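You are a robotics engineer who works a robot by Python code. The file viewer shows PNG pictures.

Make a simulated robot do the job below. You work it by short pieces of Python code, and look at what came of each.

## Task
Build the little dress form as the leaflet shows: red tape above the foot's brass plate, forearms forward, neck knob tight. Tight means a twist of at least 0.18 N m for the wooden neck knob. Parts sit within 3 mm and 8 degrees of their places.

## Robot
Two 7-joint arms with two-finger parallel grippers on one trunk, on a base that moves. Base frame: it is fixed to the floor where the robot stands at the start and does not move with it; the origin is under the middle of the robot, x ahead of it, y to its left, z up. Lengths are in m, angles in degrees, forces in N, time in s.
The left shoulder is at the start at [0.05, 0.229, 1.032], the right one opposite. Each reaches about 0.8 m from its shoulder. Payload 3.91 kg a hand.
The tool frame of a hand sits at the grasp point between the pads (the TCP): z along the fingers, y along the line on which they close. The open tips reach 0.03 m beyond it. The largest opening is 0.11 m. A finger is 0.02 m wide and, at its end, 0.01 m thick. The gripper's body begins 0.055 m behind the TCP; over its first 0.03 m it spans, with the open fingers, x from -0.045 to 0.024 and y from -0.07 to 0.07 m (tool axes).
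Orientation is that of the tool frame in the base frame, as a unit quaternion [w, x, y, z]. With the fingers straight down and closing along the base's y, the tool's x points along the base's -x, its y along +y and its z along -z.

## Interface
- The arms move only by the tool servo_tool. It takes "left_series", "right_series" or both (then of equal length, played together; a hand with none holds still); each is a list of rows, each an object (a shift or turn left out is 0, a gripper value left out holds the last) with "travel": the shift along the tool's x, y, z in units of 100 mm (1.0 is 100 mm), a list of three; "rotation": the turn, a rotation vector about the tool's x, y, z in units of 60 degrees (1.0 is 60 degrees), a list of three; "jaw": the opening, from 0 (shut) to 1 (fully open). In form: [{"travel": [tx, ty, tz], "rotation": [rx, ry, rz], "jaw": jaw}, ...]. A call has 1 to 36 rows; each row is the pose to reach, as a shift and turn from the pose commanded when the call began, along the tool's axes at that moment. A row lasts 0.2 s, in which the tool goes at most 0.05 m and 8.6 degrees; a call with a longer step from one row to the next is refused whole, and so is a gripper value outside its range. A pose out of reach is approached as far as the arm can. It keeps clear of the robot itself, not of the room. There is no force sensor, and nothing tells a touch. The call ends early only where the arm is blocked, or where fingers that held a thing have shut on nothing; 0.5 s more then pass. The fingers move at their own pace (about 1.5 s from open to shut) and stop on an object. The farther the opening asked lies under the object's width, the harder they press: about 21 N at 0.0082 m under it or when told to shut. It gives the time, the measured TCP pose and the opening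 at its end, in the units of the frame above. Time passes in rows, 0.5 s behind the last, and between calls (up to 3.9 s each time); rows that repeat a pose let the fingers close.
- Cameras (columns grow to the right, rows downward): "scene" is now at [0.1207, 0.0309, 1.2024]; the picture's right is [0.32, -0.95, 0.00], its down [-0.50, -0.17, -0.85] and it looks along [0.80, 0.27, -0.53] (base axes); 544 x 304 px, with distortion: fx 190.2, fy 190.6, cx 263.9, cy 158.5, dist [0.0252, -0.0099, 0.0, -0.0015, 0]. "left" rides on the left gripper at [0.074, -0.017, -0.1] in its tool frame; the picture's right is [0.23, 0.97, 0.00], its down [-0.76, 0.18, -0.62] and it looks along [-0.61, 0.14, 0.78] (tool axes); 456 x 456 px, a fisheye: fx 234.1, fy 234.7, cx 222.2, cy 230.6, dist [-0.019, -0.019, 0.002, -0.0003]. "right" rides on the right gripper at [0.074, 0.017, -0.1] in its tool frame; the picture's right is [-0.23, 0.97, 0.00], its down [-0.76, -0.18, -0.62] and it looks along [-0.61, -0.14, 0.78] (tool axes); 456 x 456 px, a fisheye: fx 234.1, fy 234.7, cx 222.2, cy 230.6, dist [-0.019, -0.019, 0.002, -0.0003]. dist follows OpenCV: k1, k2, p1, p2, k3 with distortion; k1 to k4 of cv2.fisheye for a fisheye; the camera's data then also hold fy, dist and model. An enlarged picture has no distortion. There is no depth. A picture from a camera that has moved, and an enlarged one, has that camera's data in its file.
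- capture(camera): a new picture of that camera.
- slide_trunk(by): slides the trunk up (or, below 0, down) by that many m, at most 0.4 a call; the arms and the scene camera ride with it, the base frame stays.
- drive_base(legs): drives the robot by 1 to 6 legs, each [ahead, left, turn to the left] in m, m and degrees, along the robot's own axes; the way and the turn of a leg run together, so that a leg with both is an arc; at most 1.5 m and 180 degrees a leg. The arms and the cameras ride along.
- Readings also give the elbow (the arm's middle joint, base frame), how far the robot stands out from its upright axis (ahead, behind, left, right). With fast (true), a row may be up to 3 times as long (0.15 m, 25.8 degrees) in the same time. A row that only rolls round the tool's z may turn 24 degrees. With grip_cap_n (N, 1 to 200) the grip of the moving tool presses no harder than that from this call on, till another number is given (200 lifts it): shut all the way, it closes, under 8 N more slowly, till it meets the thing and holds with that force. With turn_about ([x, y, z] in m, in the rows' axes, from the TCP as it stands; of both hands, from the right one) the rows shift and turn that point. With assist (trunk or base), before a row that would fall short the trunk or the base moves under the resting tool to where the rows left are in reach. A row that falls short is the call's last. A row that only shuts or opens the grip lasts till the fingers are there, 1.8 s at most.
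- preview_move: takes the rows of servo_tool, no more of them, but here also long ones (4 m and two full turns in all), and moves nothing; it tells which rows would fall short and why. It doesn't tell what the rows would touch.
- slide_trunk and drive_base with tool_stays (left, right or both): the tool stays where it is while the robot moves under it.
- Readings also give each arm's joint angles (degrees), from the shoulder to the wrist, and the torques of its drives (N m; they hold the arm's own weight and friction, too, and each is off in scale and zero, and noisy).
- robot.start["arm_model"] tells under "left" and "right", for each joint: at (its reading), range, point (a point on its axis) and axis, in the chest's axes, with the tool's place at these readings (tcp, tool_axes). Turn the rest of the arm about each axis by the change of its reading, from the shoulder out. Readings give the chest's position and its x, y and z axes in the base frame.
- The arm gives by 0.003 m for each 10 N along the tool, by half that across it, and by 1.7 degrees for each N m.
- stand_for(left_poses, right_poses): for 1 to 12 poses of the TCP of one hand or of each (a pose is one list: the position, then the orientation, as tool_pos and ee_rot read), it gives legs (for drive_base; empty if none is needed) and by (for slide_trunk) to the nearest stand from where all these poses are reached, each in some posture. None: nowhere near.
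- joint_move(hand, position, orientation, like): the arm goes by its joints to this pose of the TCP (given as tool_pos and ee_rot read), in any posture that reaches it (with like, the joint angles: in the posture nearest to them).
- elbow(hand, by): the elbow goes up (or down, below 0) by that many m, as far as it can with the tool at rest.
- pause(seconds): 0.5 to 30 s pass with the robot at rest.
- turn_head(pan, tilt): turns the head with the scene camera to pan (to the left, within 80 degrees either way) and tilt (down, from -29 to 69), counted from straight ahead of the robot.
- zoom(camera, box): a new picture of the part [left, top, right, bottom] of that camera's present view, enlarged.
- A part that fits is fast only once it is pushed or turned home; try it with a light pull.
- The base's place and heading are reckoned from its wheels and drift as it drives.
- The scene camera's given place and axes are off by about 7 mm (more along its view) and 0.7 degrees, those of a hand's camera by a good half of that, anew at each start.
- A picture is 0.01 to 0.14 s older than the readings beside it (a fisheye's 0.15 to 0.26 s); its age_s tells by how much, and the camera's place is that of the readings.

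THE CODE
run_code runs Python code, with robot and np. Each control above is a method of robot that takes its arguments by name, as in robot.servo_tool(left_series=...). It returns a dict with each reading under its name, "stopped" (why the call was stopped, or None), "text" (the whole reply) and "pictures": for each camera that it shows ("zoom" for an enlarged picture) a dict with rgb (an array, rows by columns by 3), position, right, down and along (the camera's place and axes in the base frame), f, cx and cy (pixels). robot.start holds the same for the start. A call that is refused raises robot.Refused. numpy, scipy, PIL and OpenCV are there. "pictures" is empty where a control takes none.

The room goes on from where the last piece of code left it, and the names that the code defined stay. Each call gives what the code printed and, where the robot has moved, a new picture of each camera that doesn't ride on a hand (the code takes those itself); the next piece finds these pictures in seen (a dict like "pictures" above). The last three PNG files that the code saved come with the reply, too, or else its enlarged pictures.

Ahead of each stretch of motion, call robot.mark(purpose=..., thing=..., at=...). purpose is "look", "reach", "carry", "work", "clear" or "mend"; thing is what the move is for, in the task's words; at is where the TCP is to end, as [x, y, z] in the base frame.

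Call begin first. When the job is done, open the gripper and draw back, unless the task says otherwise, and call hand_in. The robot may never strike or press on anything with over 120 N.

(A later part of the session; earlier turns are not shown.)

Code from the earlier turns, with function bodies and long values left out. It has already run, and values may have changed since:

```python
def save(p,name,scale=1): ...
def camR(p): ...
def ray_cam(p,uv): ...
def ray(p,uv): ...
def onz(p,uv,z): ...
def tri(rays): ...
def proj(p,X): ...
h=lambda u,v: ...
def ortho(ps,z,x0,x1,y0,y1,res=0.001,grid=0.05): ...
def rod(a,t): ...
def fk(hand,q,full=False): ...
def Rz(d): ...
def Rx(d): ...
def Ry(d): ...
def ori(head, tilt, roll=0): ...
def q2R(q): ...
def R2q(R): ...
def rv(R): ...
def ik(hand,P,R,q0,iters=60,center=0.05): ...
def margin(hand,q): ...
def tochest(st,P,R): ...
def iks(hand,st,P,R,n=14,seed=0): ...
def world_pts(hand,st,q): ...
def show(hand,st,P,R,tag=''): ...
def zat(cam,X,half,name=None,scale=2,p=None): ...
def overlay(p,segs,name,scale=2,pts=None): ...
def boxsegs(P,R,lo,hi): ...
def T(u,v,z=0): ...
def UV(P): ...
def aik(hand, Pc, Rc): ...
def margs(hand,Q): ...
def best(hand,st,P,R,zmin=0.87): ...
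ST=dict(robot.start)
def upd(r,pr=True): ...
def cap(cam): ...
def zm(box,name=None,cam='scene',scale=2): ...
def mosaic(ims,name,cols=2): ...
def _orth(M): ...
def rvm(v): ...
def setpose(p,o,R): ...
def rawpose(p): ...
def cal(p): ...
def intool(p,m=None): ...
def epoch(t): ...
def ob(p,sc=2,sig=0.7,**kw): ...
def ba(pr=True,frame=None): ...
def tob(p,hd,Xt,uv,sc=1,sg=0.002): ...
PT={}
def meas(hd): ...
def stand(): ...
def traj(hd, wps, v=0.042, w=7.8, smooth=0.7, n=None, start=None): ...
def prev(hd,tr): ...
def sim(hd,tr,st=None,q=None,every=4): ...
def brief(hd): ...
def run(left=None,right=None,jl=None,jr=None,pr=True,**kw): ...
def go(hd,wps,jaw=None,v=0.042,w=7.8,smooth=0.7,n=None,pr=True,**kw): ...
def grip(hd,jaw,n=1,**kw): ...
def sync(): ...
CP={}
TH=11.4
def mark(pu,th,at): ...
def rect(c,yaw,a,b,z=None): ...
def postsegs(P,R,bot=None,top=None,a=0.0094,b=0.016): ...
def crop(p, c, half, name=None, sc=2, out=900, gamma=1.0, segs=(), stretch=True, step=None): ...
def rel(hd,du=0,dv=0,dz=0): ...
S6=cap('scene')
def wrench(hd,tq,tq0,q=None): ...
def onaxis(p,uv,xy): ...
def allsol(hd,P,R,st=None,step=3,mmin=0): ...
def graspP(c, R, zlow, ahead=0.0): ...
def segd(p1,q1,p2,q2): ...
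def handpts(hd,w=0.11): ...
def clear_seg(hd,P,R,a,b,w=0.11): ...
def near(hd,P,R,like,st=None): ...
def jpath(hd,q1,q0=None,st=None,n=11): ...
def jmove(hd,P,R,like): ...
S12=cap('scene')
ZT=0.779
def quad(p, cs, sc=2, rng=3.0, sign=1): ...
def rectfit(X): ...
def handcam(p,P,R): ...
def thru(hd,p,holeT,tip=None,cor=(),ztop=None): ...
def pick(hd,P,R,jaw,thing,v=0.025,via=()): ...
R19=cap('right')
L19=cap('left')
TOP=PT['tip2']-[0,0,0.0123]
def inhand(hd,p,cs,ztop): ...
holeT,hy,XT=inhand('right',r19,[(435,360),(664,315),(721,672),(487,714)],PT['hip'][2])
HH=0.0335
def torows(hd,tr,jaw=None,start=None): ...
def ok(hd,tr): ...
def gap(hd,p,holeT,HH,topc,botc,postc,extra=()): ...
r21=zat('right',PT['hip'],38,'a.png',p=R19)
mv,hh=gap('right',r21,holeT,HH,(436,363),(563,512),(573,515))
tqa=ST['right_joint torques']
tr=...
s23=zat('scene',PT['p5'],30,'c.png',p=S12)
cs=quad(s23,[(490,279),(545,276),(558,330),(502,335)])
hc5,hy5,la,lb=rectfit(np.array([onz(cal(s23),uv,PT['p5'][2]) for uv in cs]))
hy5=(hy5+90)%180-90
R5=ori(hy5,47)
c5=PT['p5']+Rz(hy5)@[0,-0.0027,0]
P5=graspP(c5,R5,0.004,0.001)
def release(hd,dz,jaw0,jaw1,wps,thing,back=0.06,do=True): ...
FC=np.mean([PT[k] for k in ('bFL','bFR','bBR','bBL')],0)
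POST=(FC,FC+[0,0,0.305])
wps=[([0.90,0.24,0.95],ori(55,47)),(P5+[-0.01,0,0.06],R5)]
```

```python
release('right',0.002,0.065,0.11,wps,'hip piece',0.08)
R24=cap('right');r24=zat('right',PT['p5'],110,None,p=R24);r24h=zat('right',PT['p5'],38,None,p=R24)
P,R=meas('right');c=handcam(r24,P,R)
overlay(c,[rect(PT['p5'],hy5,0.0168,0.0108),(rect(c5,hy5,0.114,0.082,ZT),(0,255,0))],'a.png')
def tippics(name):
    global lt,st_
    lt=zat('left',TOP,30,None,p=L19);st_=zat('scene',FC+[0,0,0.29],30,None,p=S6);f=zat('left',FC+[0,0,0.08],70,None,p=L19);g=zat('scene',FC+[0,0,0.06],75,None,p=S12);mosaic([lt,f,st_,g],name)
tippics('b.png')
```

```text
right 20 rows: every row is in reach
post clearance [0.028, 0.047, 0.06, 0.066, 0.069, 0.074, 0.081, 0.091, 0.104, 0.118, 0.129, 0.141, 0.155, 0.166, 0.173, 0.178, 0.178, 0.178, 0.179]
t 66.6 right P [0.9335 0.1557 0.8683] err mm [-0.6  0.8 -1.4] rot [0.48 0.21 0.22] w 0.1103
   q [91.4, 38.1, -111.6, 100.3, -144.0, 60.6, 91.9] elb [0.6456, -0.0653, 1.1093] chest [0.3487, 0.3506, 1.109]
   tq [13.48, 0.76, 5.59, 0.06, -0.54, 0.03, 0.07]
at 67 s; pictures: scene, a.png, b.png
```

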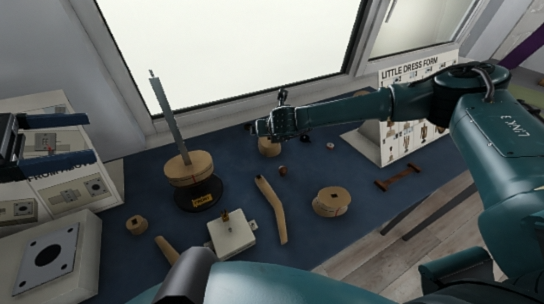

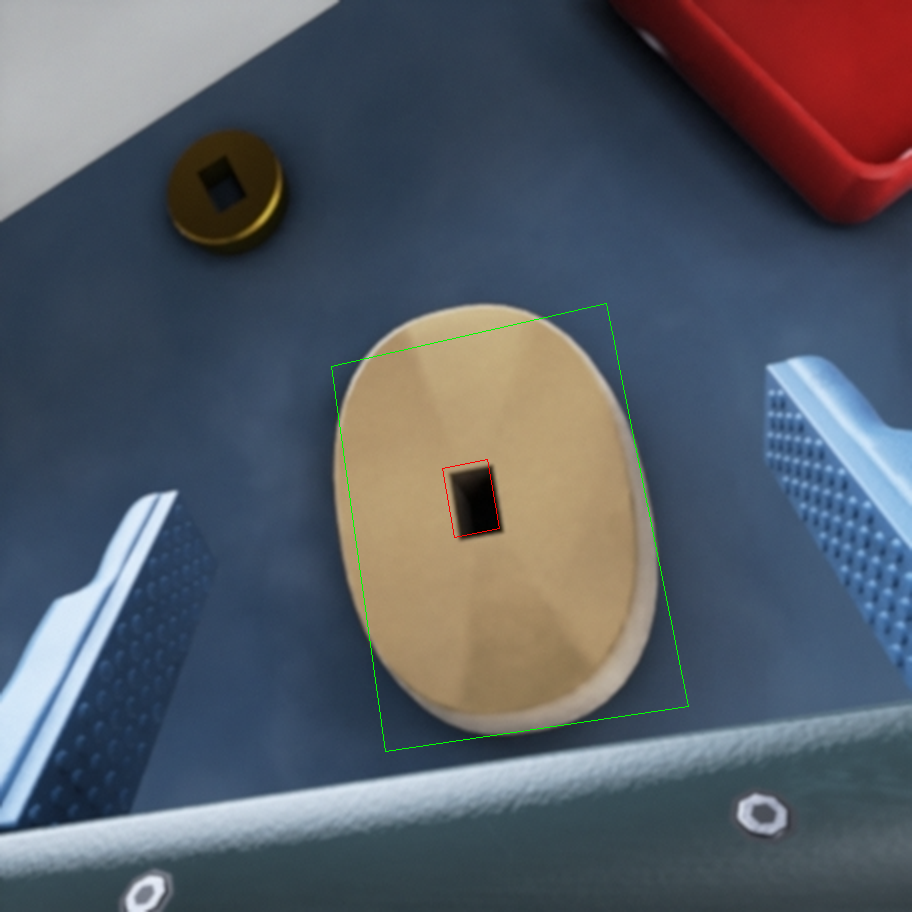

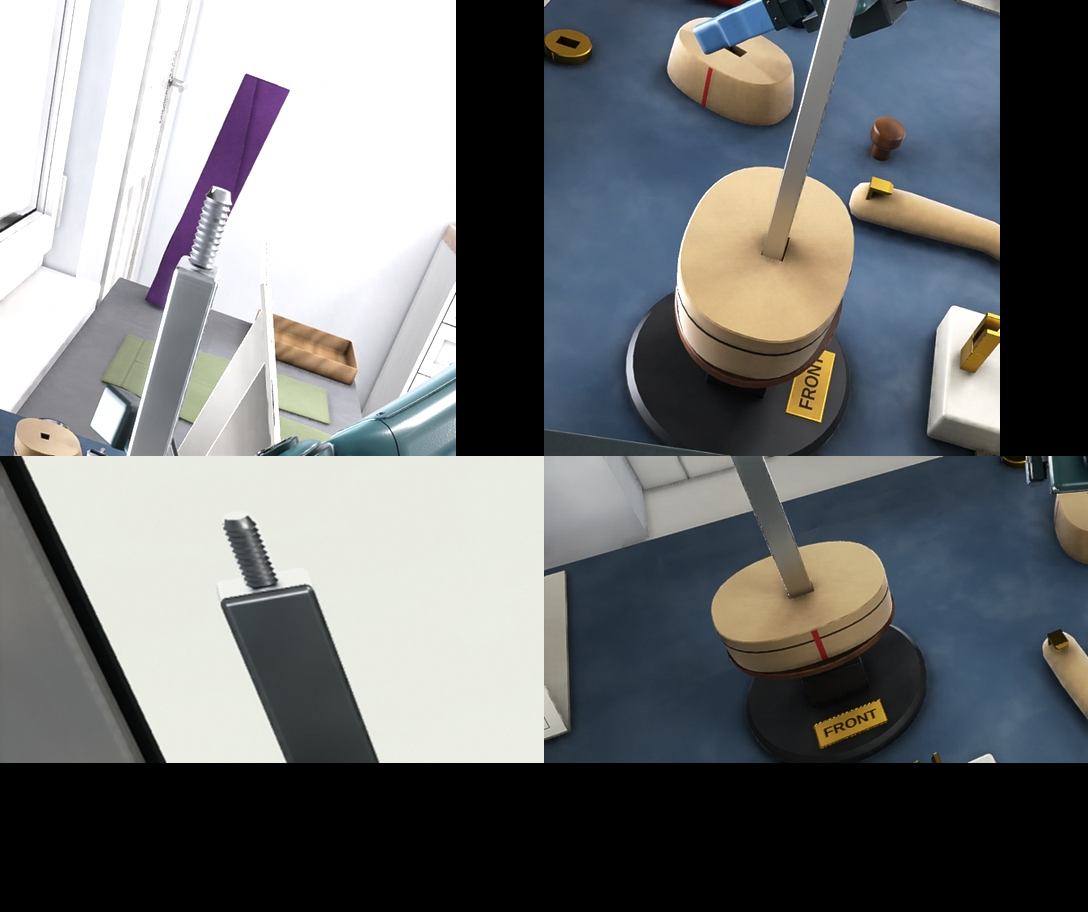

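```python
ob(r24,p5=(475,501.5),collar=(222,184));ob(lt,1,tip3=(221,187.5),chest=(45,436.5));ob(st_,1,tip3=(236,516-456));ba(False);print(UV(PT['tip3']));TOP=PT['tip3']-[0,0,0.0123]
_,hy5,_=inhand('right',r24,[(448,471),(493,463),(504,532),(459,540)],PT['p5'][2]);hy5=(hy5+0.4+90)%180-90
P,R=meas('right');c5=onz(handcam(r24,P,R),h(475,501.5),PT['p5'][2])+Rz(hy5)@[0,-0.0025,0]
R5=ori(hy5,47);P5=graspP(c5,R5,0.0045,0.001)
pick('right',P5,R5,0.062,'tapered piece')
R25=cap('right');r25=zat('right',PT['p5'],38,'a.png',p=R25);r25w=zat('right',PT['p5'],125,'b.png',p=R25)
```

```text
[0.8873 0.241  1.1271]
hole [0.9573 0.1547 0.8143] 171.7422756877054 0.016150742149655607 0.010192922881469254
t 68.5 right P [0.9431 0.1529 0.8116] err mm [-0.7 -1.   0.5] rot [-0.14  0.25  0.16] w 0.0805
   q [85.4, 34.5, -114.2, 92.8, -149.7, 55.8, 95.6] elb [0.6539, -0.0453, 1.0798] chest [0.3475, 0.3504, 1.1075]
   tq [14.62, 2.13, 5.46, 0.11, -0.57, 0.07, 0.02]
at 69 s; pictures: scene, a.png, b.png
```

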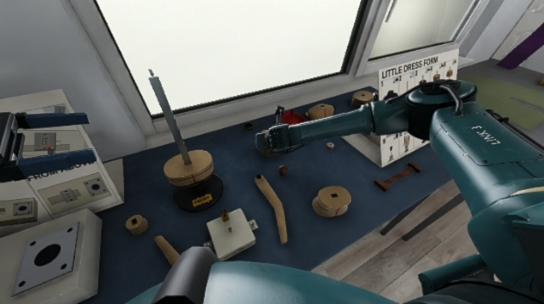

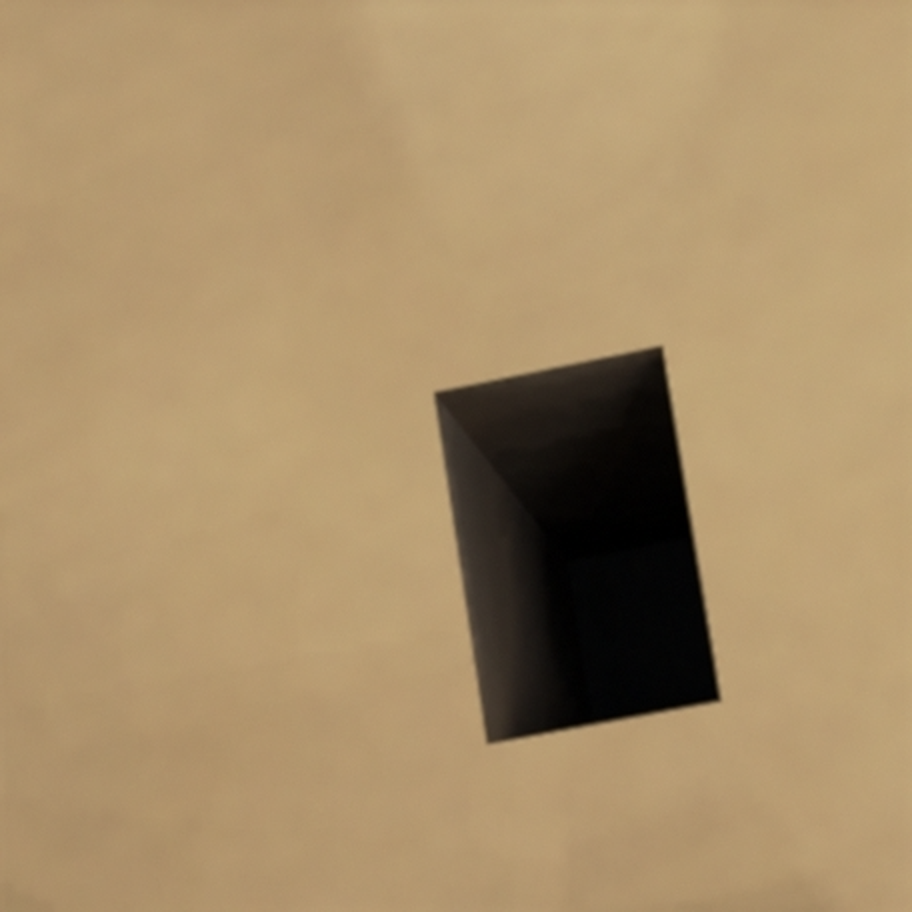

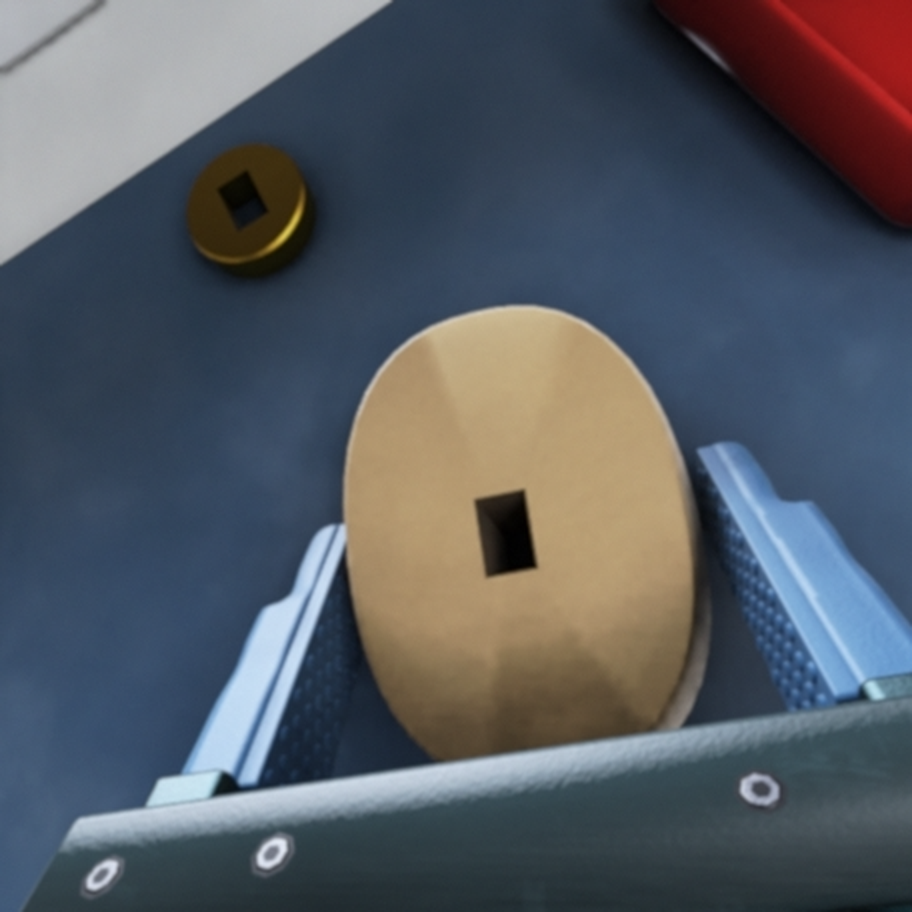

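```python
ob(r25w,collar=(243,201))
holeT,hy,XT=inhand('right',r25,[(434,392),(663,346),(720,700),(487,744)],PT['p5'][2]);HH=PT['p5'][2]-ZT
P0,R0_=CP['right'];Rp=Rz(TH+90-(hy-180))@R0_;Pp=TOP+T(0,-0.0013,0.0123+HH+0.002)-Rp@holeT
tr=traj('right',[(P0+[0,0,0.05],None,0.02),([0.88,0.27,Pp[2]+0.012],Rz(90)@R0_),(Pp+[0,0,0.012],Rp,0.03),(Pp,Rp,0.01)]);ok('right',tr)
mark('carry','tapered piece',Pp-[0,0,0.23])
run(right=tr)
r26=zat('right',PT['p5'],38,'a.png',p=R25);s26=zat('scene',TOP+[0,0,0.02],65,'c.png',p=S12)
```

```text
hole [0.9564 0.1536 0.8143] 171.94341528761598 0.016900126512335932 0.01087396094056738
right 22 rows: every row is in reach
t 73.2 right P [0.8263 0.3978 1.1632] err mm [-1.1 -0.3  1.5] rot [0.05 0.27 0.02] w 0.0804
   q [107.6, 17.8, -82.9, 71.7, -43.9, 73.2, -46.0] elb [0.6735, 0.0376, 1.2037] chest [0.347, 0.3506, 1.1084]
   tq [14.67, 2.1, 5.78, -1.14, 0.64, -0.64, 0.0]
at 73 s; pictures: scene, a.png, c.png
```

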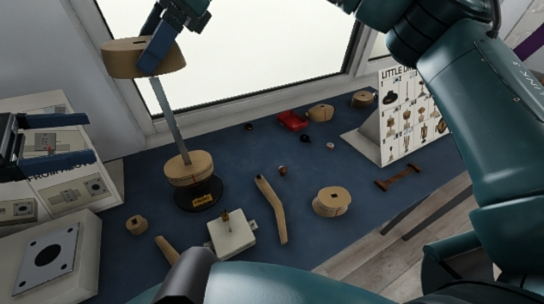

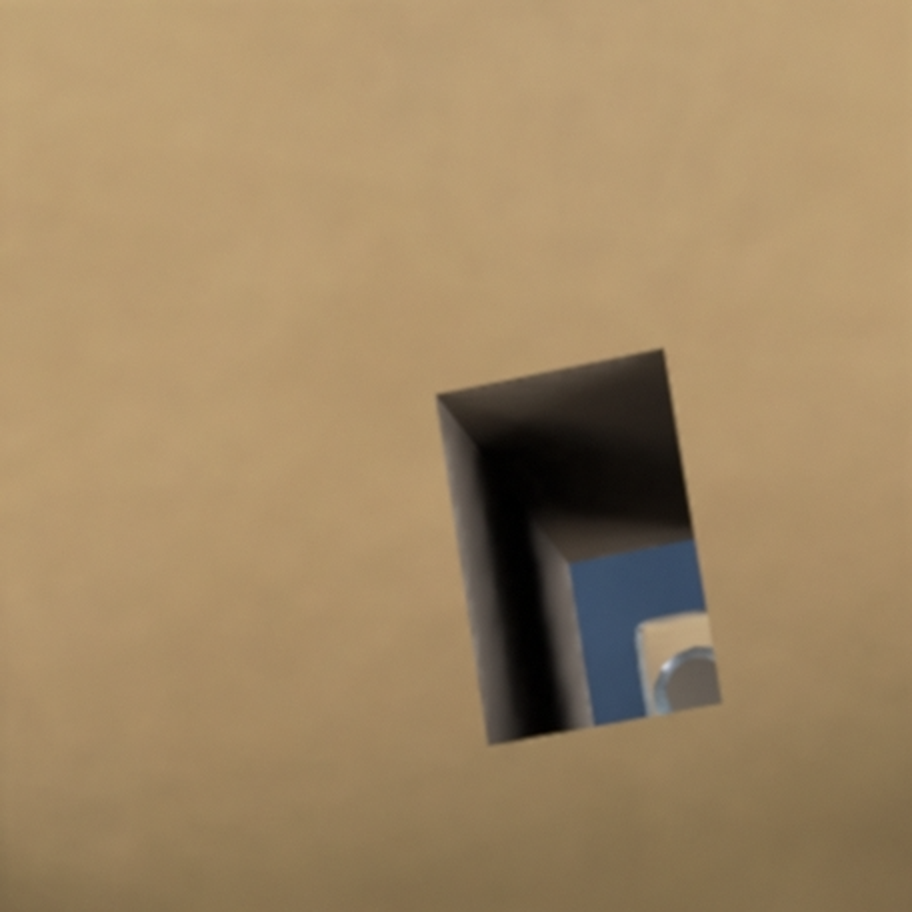

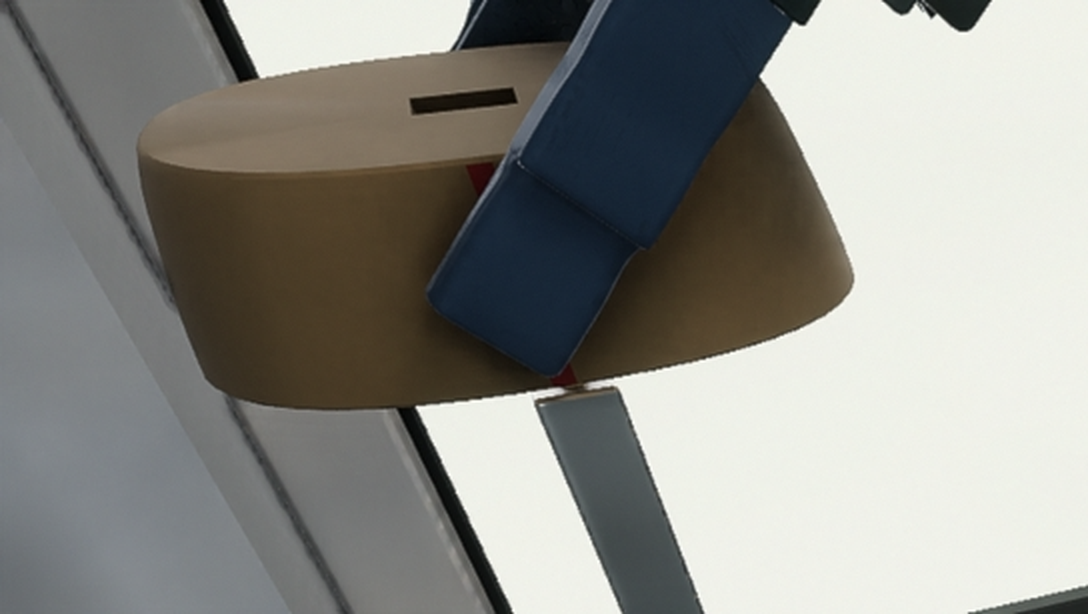

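```python
mv,hh=gap('right',r26,holeT,HH,(436,395),(569,563),(634,622))
go('right',[(rel('right',mv[0],mv[1]+0.4,-3),None,0.005),(rel('right',mv[0],mv[1]+0.4,-13.3),None,0.008)],smooth=0.3)
r27=zat('right',PT['p5'],38,'a.png',p=R25)
```

```text
top corner [-5.348   8.3209  0.    ] bottom-top [  0.1548   0.1601 -35.2857] post-bottom [  1.4631  -0.5413 -15.8233]
move [0.9131 0.0087] height 15.823293553959283
t 74.1 right P [0.828  0.3977 1.1486] err mm [-0.3 -1.   0.2] rot [ 0.07  0.12 -0.05] w 0.0804
   q [106.3, 18.3, -83.4, 73.1, -44.8, 71.9, -46.4] elb [0.6787, 0.0388, 1.1961] chest [0.347, 0.3506, 1.1084]
   tq [14.61, 2.64, 6.05, -1.42, 0.7, -0.66, 0.01]
at 74 s; pictures: scene, a.png
```

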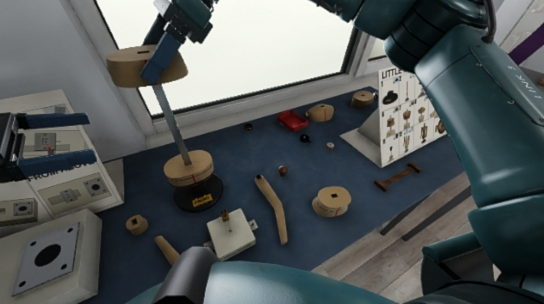

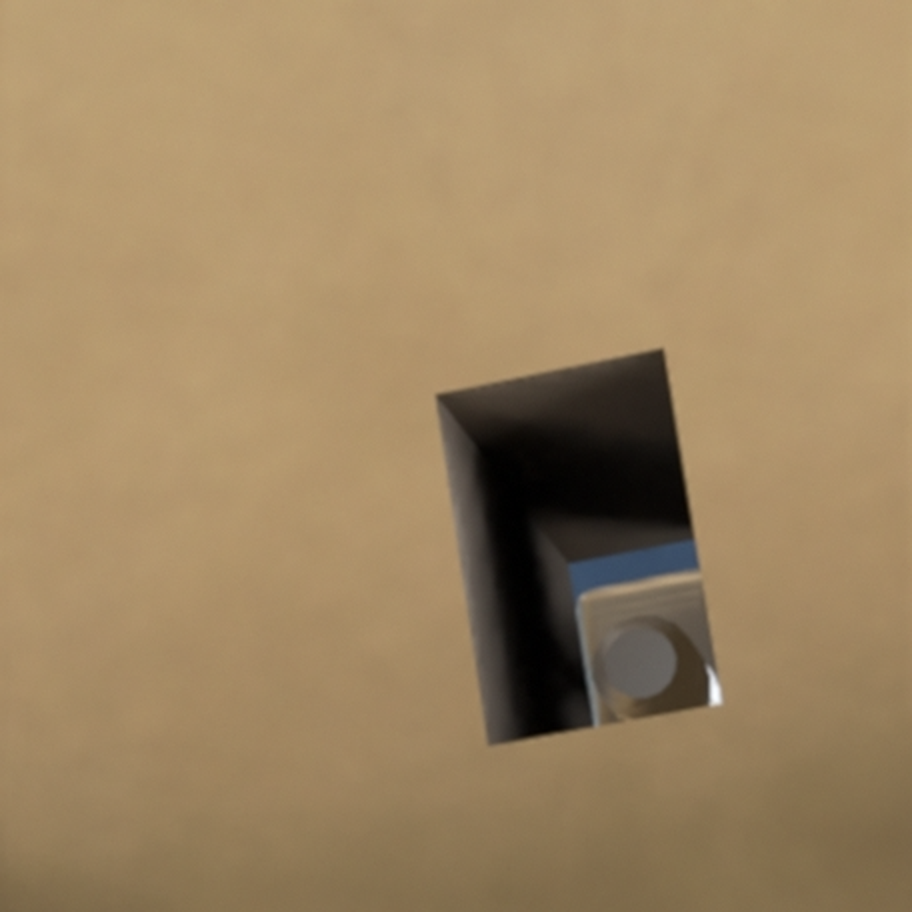

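```python
mv,hh=gap('right',r27,holeT,HH,(436,395),(569,563),(574,593))
tqa=ST['right_joint torques']
go('right',[(rel('right',mv[0]*.7,mv[1]*.7,0),None,0.002),(rel('right',mv[0]*.7,mv[1]*.7,-5),None,0.003)],smooth=0.2)
print(wrench('right',ST['right_joint torques'],tqa))
r28=zat('right',PT['p5'],38,'a.png',p=R25)
```

```text
top corner [-5.3419  8.3212  0.    ] bottom-top [  0.2001   0.1562 -35.2857] post-bottom [-0.1506 -1.5548 -1.2184]
move [-0.7006 -1.0048] height 1.218424699894305
t 75.0 right P [0.8271 0.3988 1.1441] err mm [-0.8  0.9  0.7] rot [ 0.07  0.12 -0.05] w 0.0804
   q [105.8, 18.7, -83.5, 74.0, -45.0, 71.3, -46.3] elb [0.6782, 0.0335, 1.1894] chest [0.3469, 0.3507, 1.1084]
   tq [14.72, 2.61, 6.0, -0.98, 0.62, -0.58, 0.02]
[-0.1447 -0.1367 -0.4438]
at 75 s; pictures: scene, a.png
```

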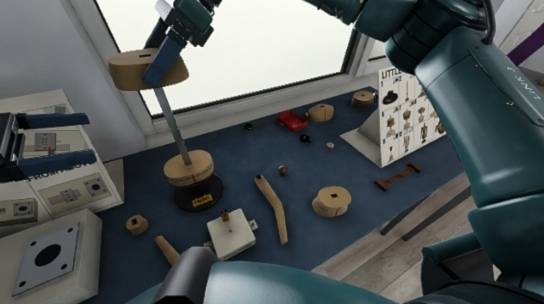

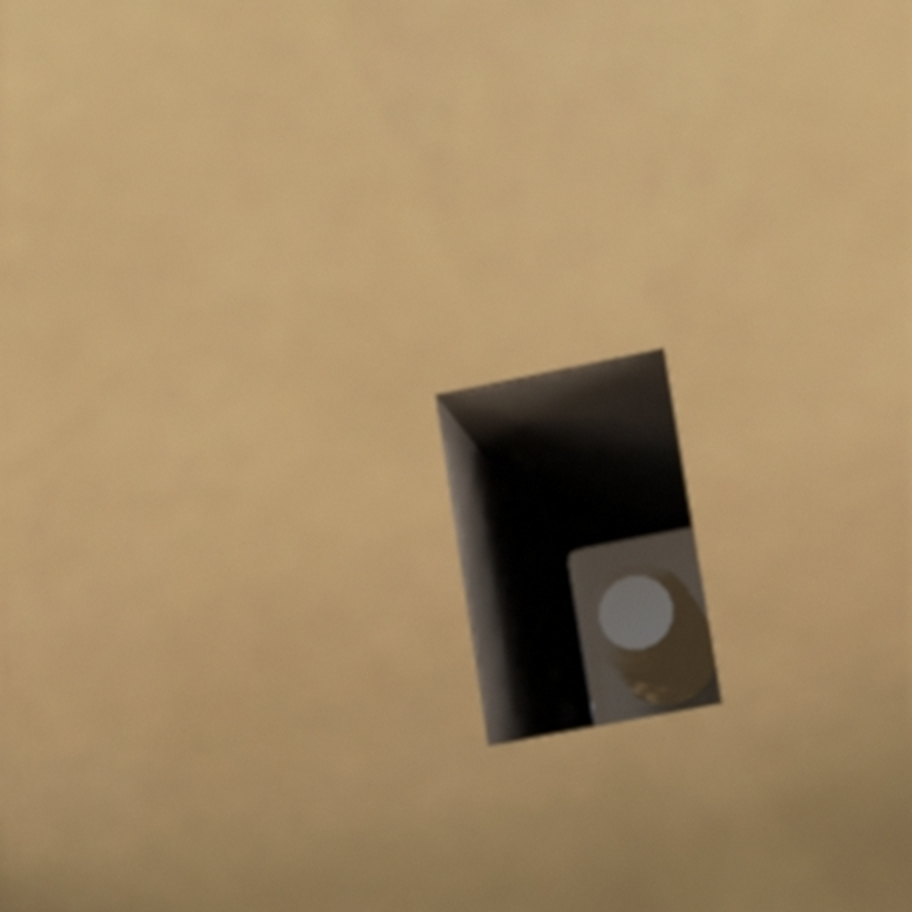

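```python
s28=zat('scene',PT['waist']-[0,0,0.02],38,'c.png',p=S12)
tr=traj('right',[(rel('right',0,0,-30),None,0.015),(rel('right',0,0,-202),None,0.028),(rel('right',0,0,-213),None,0.006)],smooth=0.7);ok('right',tr)
run(right=tr)
r29=zat('right',PT['p5'],38,'a.png',p=R25);l29=zat('left',FC+[0,0,0.08],60,'b.png',p=L19)
```

```text
right 12 rows: every row is in reach
t 77.6 right P [0.8268 0.3982 0.9323] err mm [-1.1  0.3  1.9] rot [-0.04  0.13 -0.3 ] w 0.0804
   q [86.9, 21.9, -93.9, 82.2, -54.0, 53.0, -57.1] elb [0.6842, 0.0158, 1.0916] chest [0.3477, 0.3505, 1.107]
   tq [13.59, 1.21, 5.9, 0.21, 0.45, -0.41, -0.06]
at 78 s; pictures: scene, c.png, a.png, b.png
```

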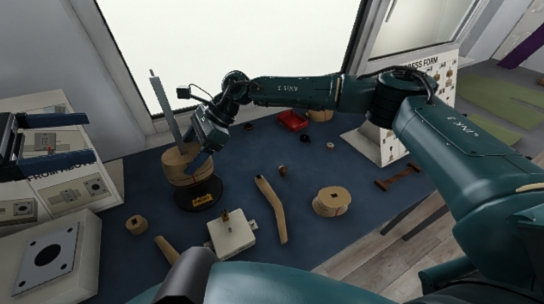

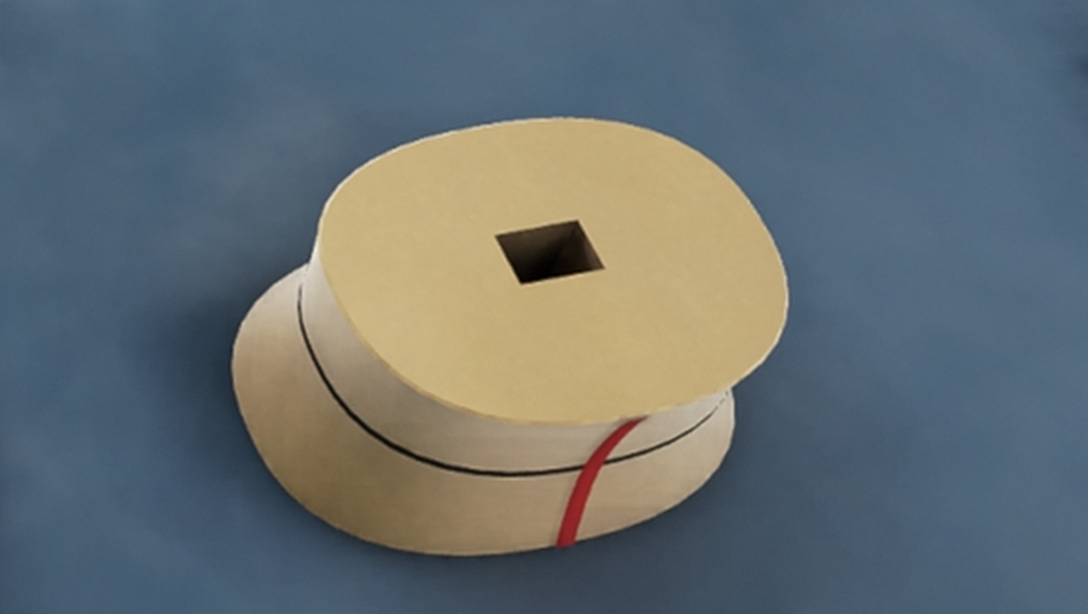

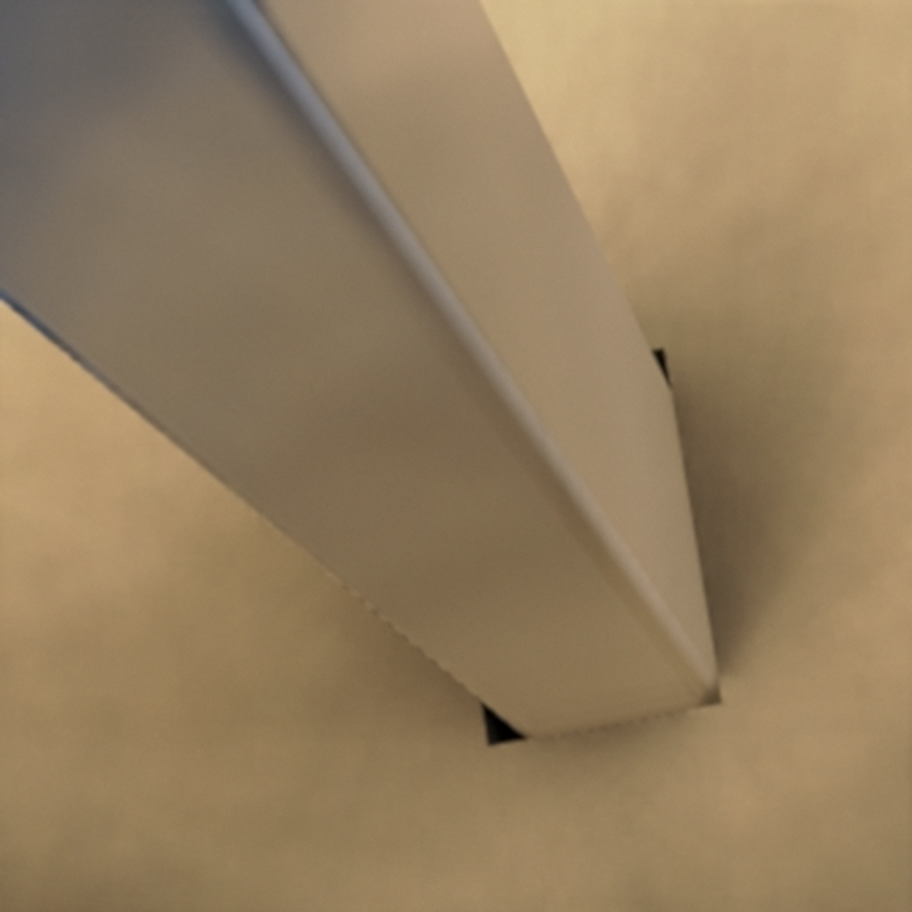

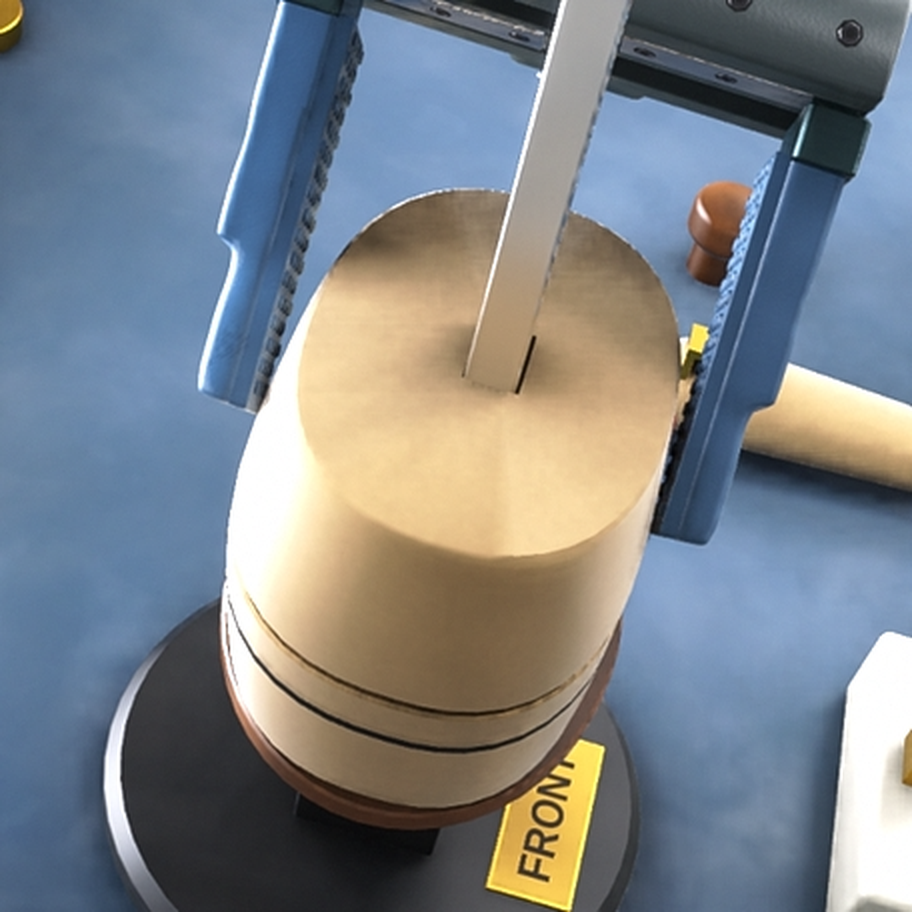

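```python
cs=quad(s28,[(495,234),(579,219),(605,267),(521,284)]);ob(s28,waist=(cs.mean(0)+.5)*2-.5);ba(False)
hcw,hyw,la,lb=rectfit(np.array([onz(cal(s28),uv,PT['waist'][2]) for uv in cs]));print(hcw,hyw,la,lb)
ortho([cal(s28)],PT['waist'][2],0.62,0.73,0.0,0.12,0.0002,0.01).save('c.png')
Rw=ori(hyw,47);Pw=graspP(hcw,Rw,0.02,0.007)
release('right',0.001,0.062,0.10,[(Pw+[0.03,0.05,0.11],Rw),(Pw+[0,-0.005,0.045],Rw,0.03)],'tapered piece',0.06)
R30=cap('right');r30=zat('right',PT['waist'],110,None,p=R30)
P,R=meas('right');c=handcam(r30,P,R);overlay(c,[rect(PT['waist'],hyw,0.0168,0.0108)],'a.png')
ortho([c],PT['waist'][2],0.62,0.73,0.0,0.12,0.0002,0.01).save('c.png')
tippics('b.png')
```

```text
[0.6744 0.0624 0.8264] 85.90559383613095 0.016826016462162807 0.01081500807699797
right 15 rows: every row is in reach
post clearance [0.032, 0.048, 0.059, 0.071, 0.099, 0.133, 0.169, 0.207, 0.246, 0.283, 0.306, 0.325, 0.342, 0.349]
t 81.5 right P [0.6732 0.0514 0.8711] err mm [-0.6  1.8  0.4] rot [ 0.11 -0.14  0.15] w 0.1004
   q [75.3, 90.7, -96.4, 115.6, -48.7, 56.0, -85.2] elb [0.3988, -0.1909, 1.1039] chest [0.3477, 0.3499, 1.1073]
   tq [5.45, 3.11, 4.99, 0.88, 0.6, -0.06, 0.05]
at 81 s; pictures: scene, a.png, c.png, b.png
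```

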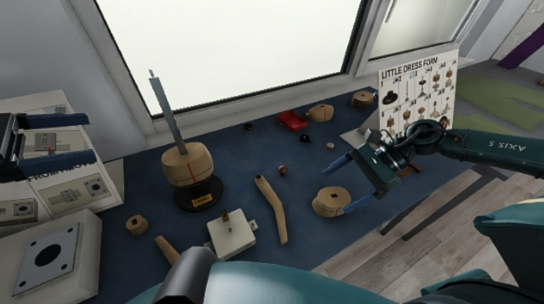

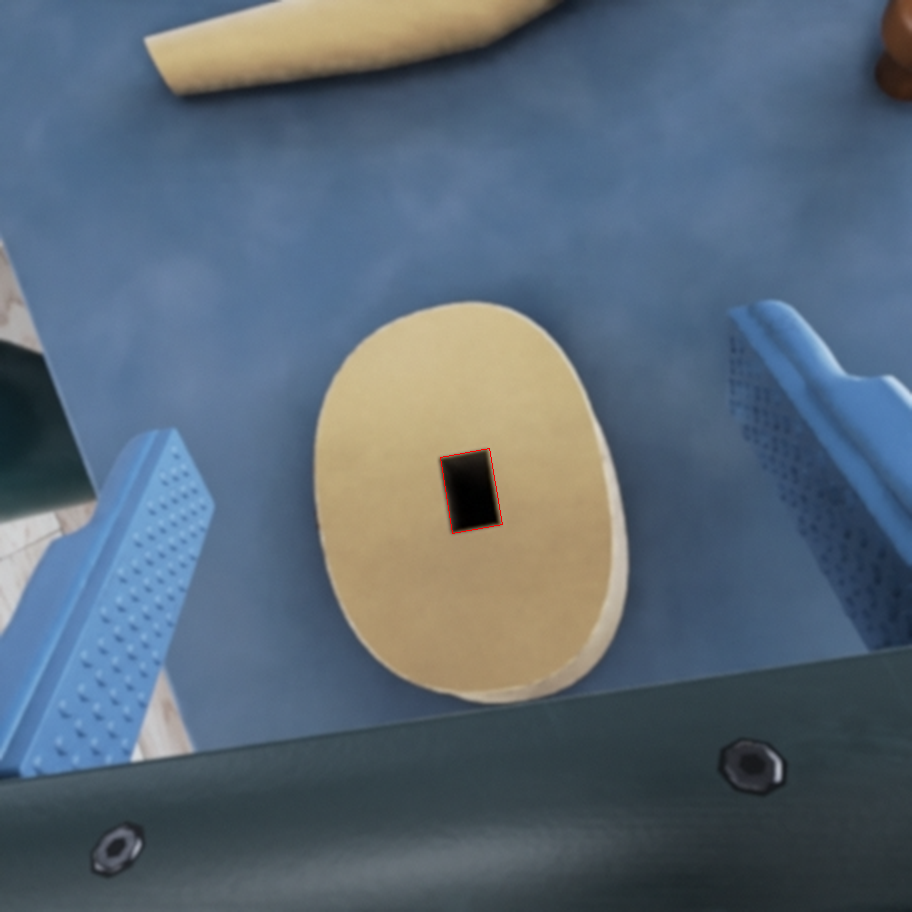

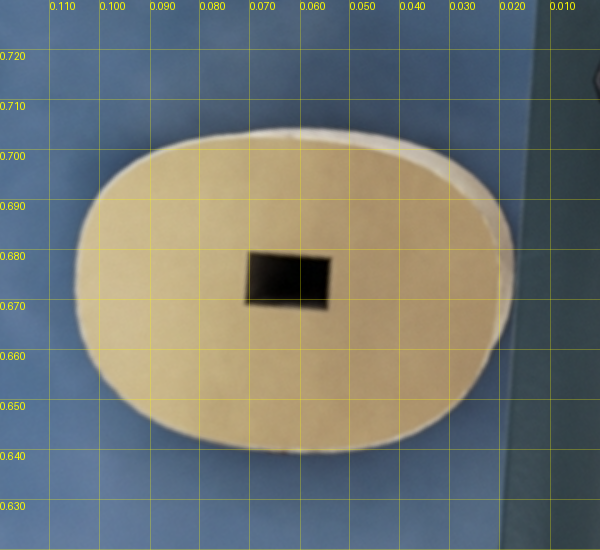

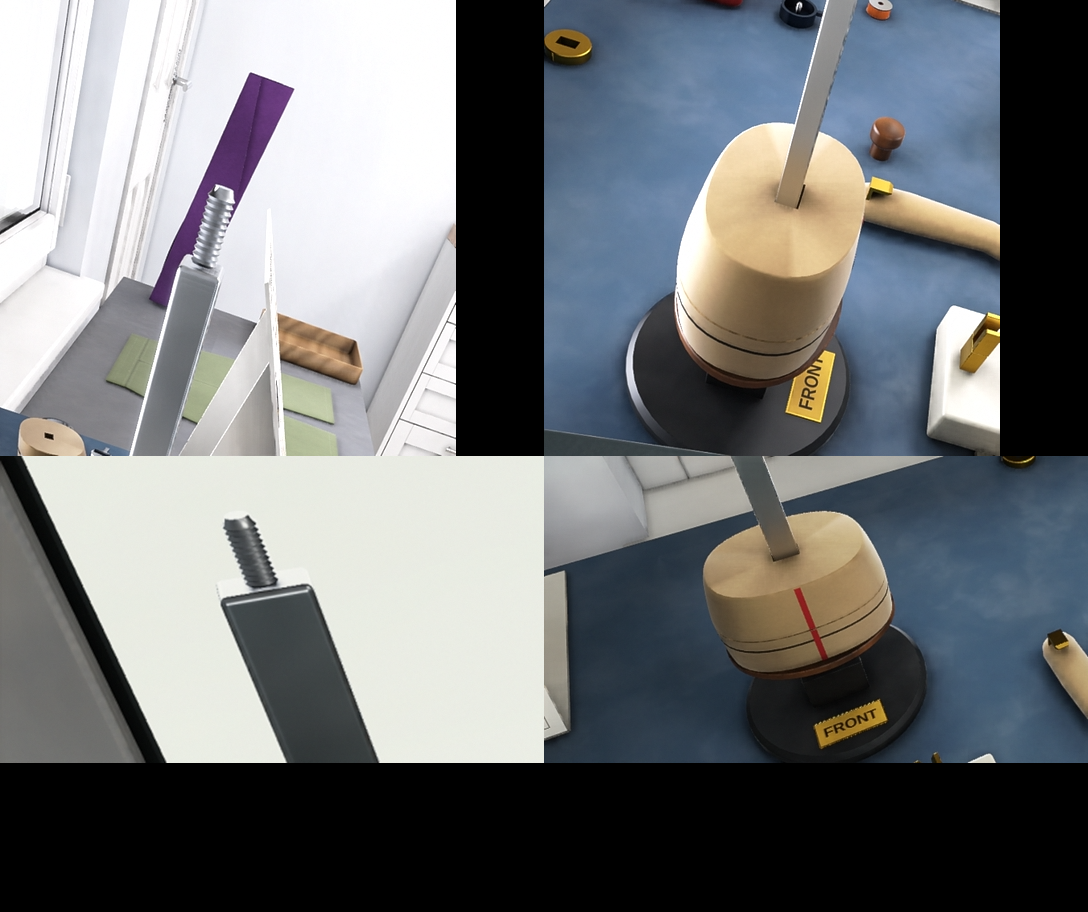

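```python
ob(r30,waist=(471.5,492))
Pw=graspP([0.6712,0.0626],Rw,0.024,0.006)
pick('right',Pw,Rw,0.045,'waist piece')
R31=cap('right');r31=zat('right',PT['waist'],38,'a.png',p=R31);s31=zat('scene',PT['waist']-[0,0,0.02],38,'c.png',p=S12)
```

```text
t 83.6 right P [0.67   0.0514 0.83  ] err mm [-0.9 -1.4  0.5] rot [ 0.11 -0.14  0.15] w 0.0628
   q [70.5, 87.9, -99.4, 112.9, -48.0, 50.6, -91.0] elb [0.4113, -0.1879, 1.0947] chest [0.3478, 0.3499, 1.1073]
   tq [5.51, 4.31, 4.81, 1.36, 0.61, 0.08, -0.01]
at 84 s; pictures: scene, a.png, c.png
```

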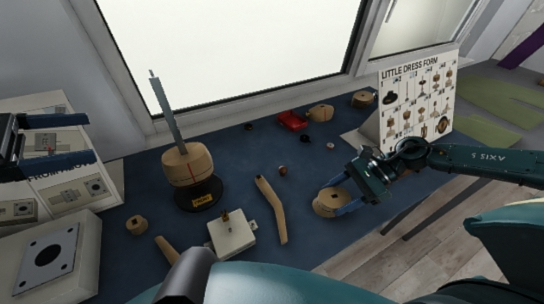

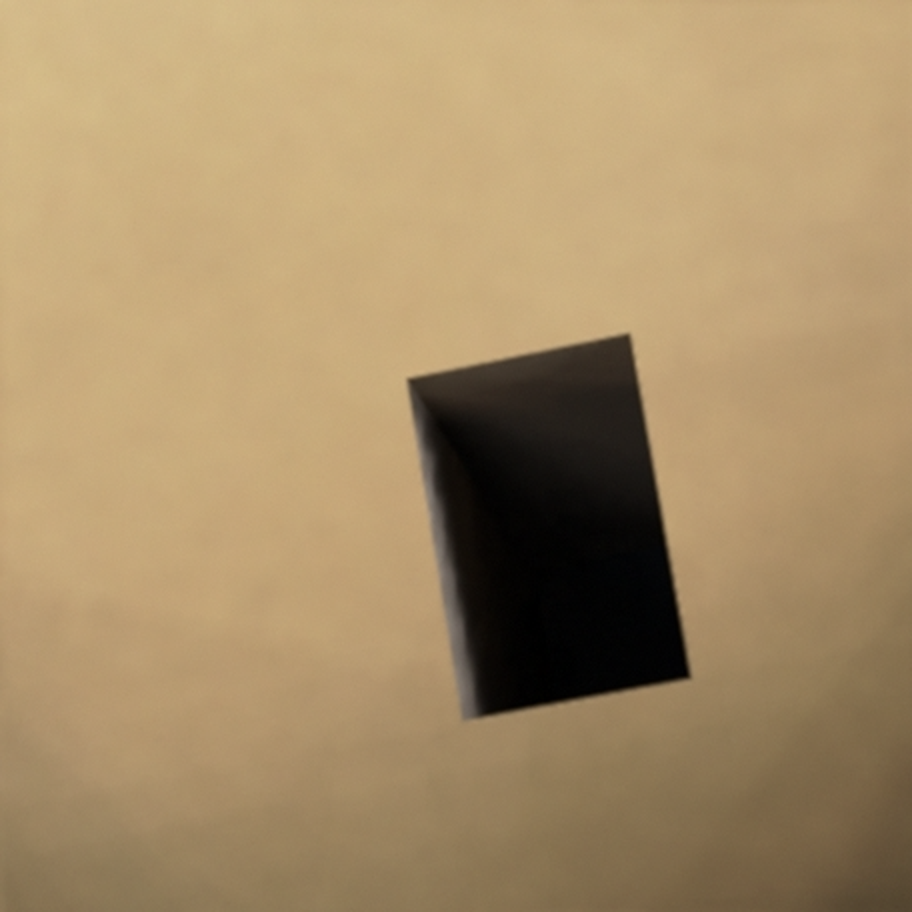

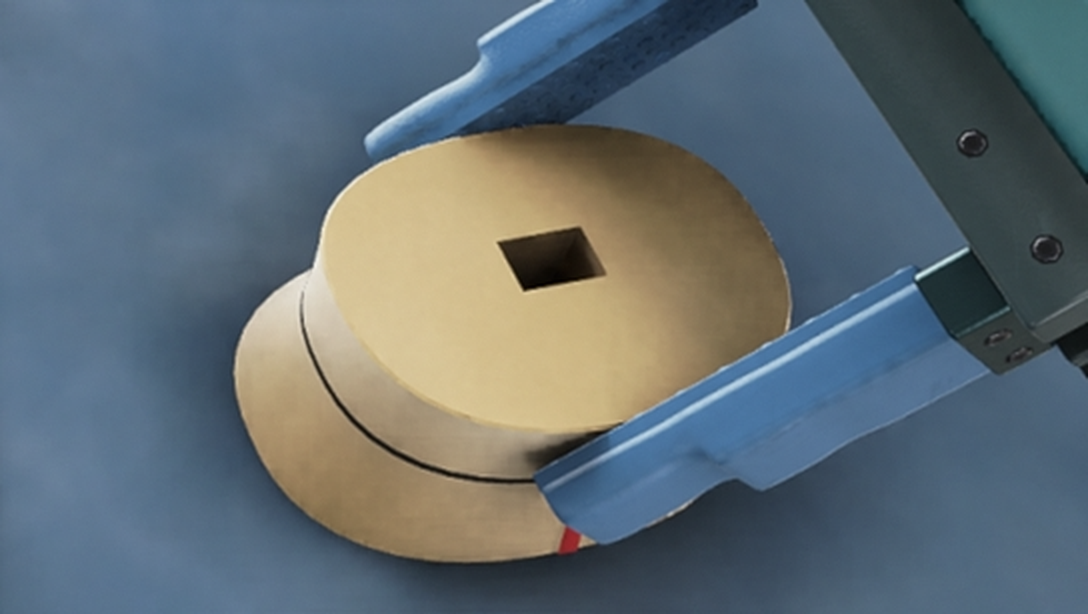

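```python
holeT,hy,XT=inhand('right',r31,[(406,378),(630,333),(691,678),(463,720)],PT['waist'][2]);HH=PT['waist'][2]-ZT
P0,R0_=CP['right'];Rp=Rz(TH+90-hy)@R0_;Pp=TOP+T(0.0003,-0.0015,0.0123+HH+0.002)-Rp@holeT
tr=traj('right',[(P0+[0,0,0.04],None,0.02),([0.80,0.27,Pp[2]+0.012],Rp),(Pp+[0,0,0.012],Rp,0.03),(Pp,Rp,0.01)]);ok('right',tr)
print('camera to post axis',clear_seg('right',Pp-[0,0,0.195],Rp,TOP-[0,0,0.13],TOP+[0,0,0.0123],0.063))
mark('carry','waist piece',Pp-[0,0,0.195])
run(right=tr)
r32=zat('right',PT['waist'],38,'a.png',p=R31);s32=zat('scene',TOP+[0,0,0.025],65,'c.png',p=S12)
```

```text
hole [0.6731 0.0615 0.8264] 85.99635948983789 0.016943844170349043 0.01093202466013729
right 19 rows: every row is in reach
camera to post axis 0.020733590790796216
t 87.8 right P [0.8216 0.4009 1.1804] err mm [-0.9  1.2  0.3] rot [ 0.26  0.08 -0.04] w 0.0627
   q [110.2, 17.3, -83.6, 71.0, -41.9, 73.6, -45.3] elb [0.6723, 0.0405, 1.2127] chest [0.3479, 0.3499, 1.1068]
   tq [14.42, 2.75, 5.88, -1.21, 0.65, -0.55, 0.02]
at 88 s; pictures: scene, a.png, c.png
```

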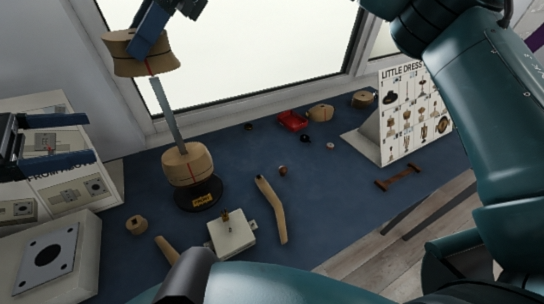

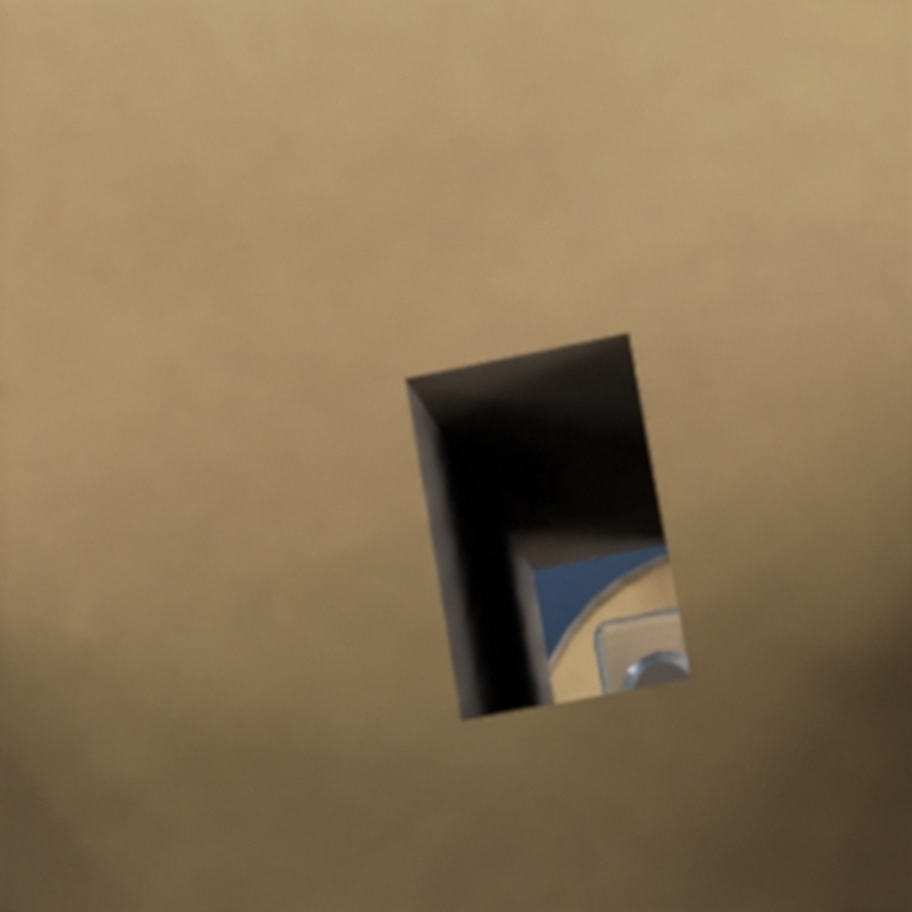

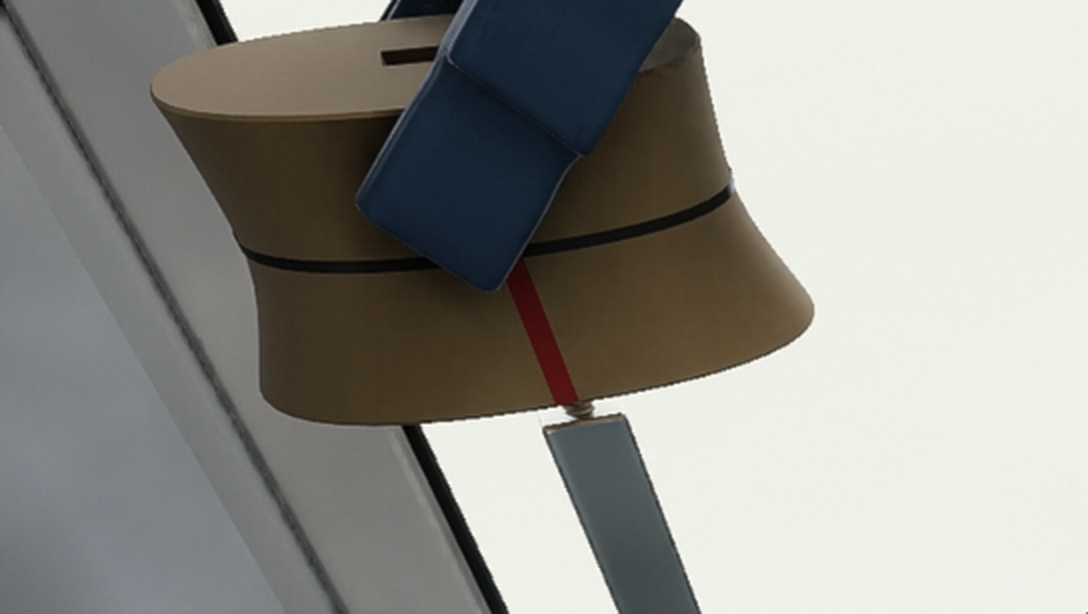

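```python
mv,hh=gap('right',r32,holeT,HH,(406,378),(534,571),(594,625))
go('right',[(rel('right',mv[0]*.7,mv[1]*.7,-3),None,0.005),(rel('right',mv[0]*.7,mv[1]*.7,-12.5),None,0.008)],smooth=0.3)
r33=zat('right',PT['waist'],38,'a.png',p=R31)
```

```text
top corner [-5.4754  8.5257  0.    ] bottom-top [  0.1737  -0.1011 -47.3558] post-bottom [  2.1922  -1.4187 -14.5862]
move [ 1.6422 -0.8687] height 14.586193230665678
t 88.8 right P [0.8225 0.3997 1.1681] err mm [-1.2  0.4  0.5] rot [0.24 0.23 0.02] w 0.0627
   q [108.9, 18.0, -84.0, 72.3, -42.6, 72.5, -45.7] elb [0.6758, 0.0389, 1.2097] chest [0.3478, 0.3499, 1.1068]
   tq [14.41, 2.47, 5.71, -1.56, 0.63, -0.59, -0.02]
at 89 s; pictures: scene, a.png
```

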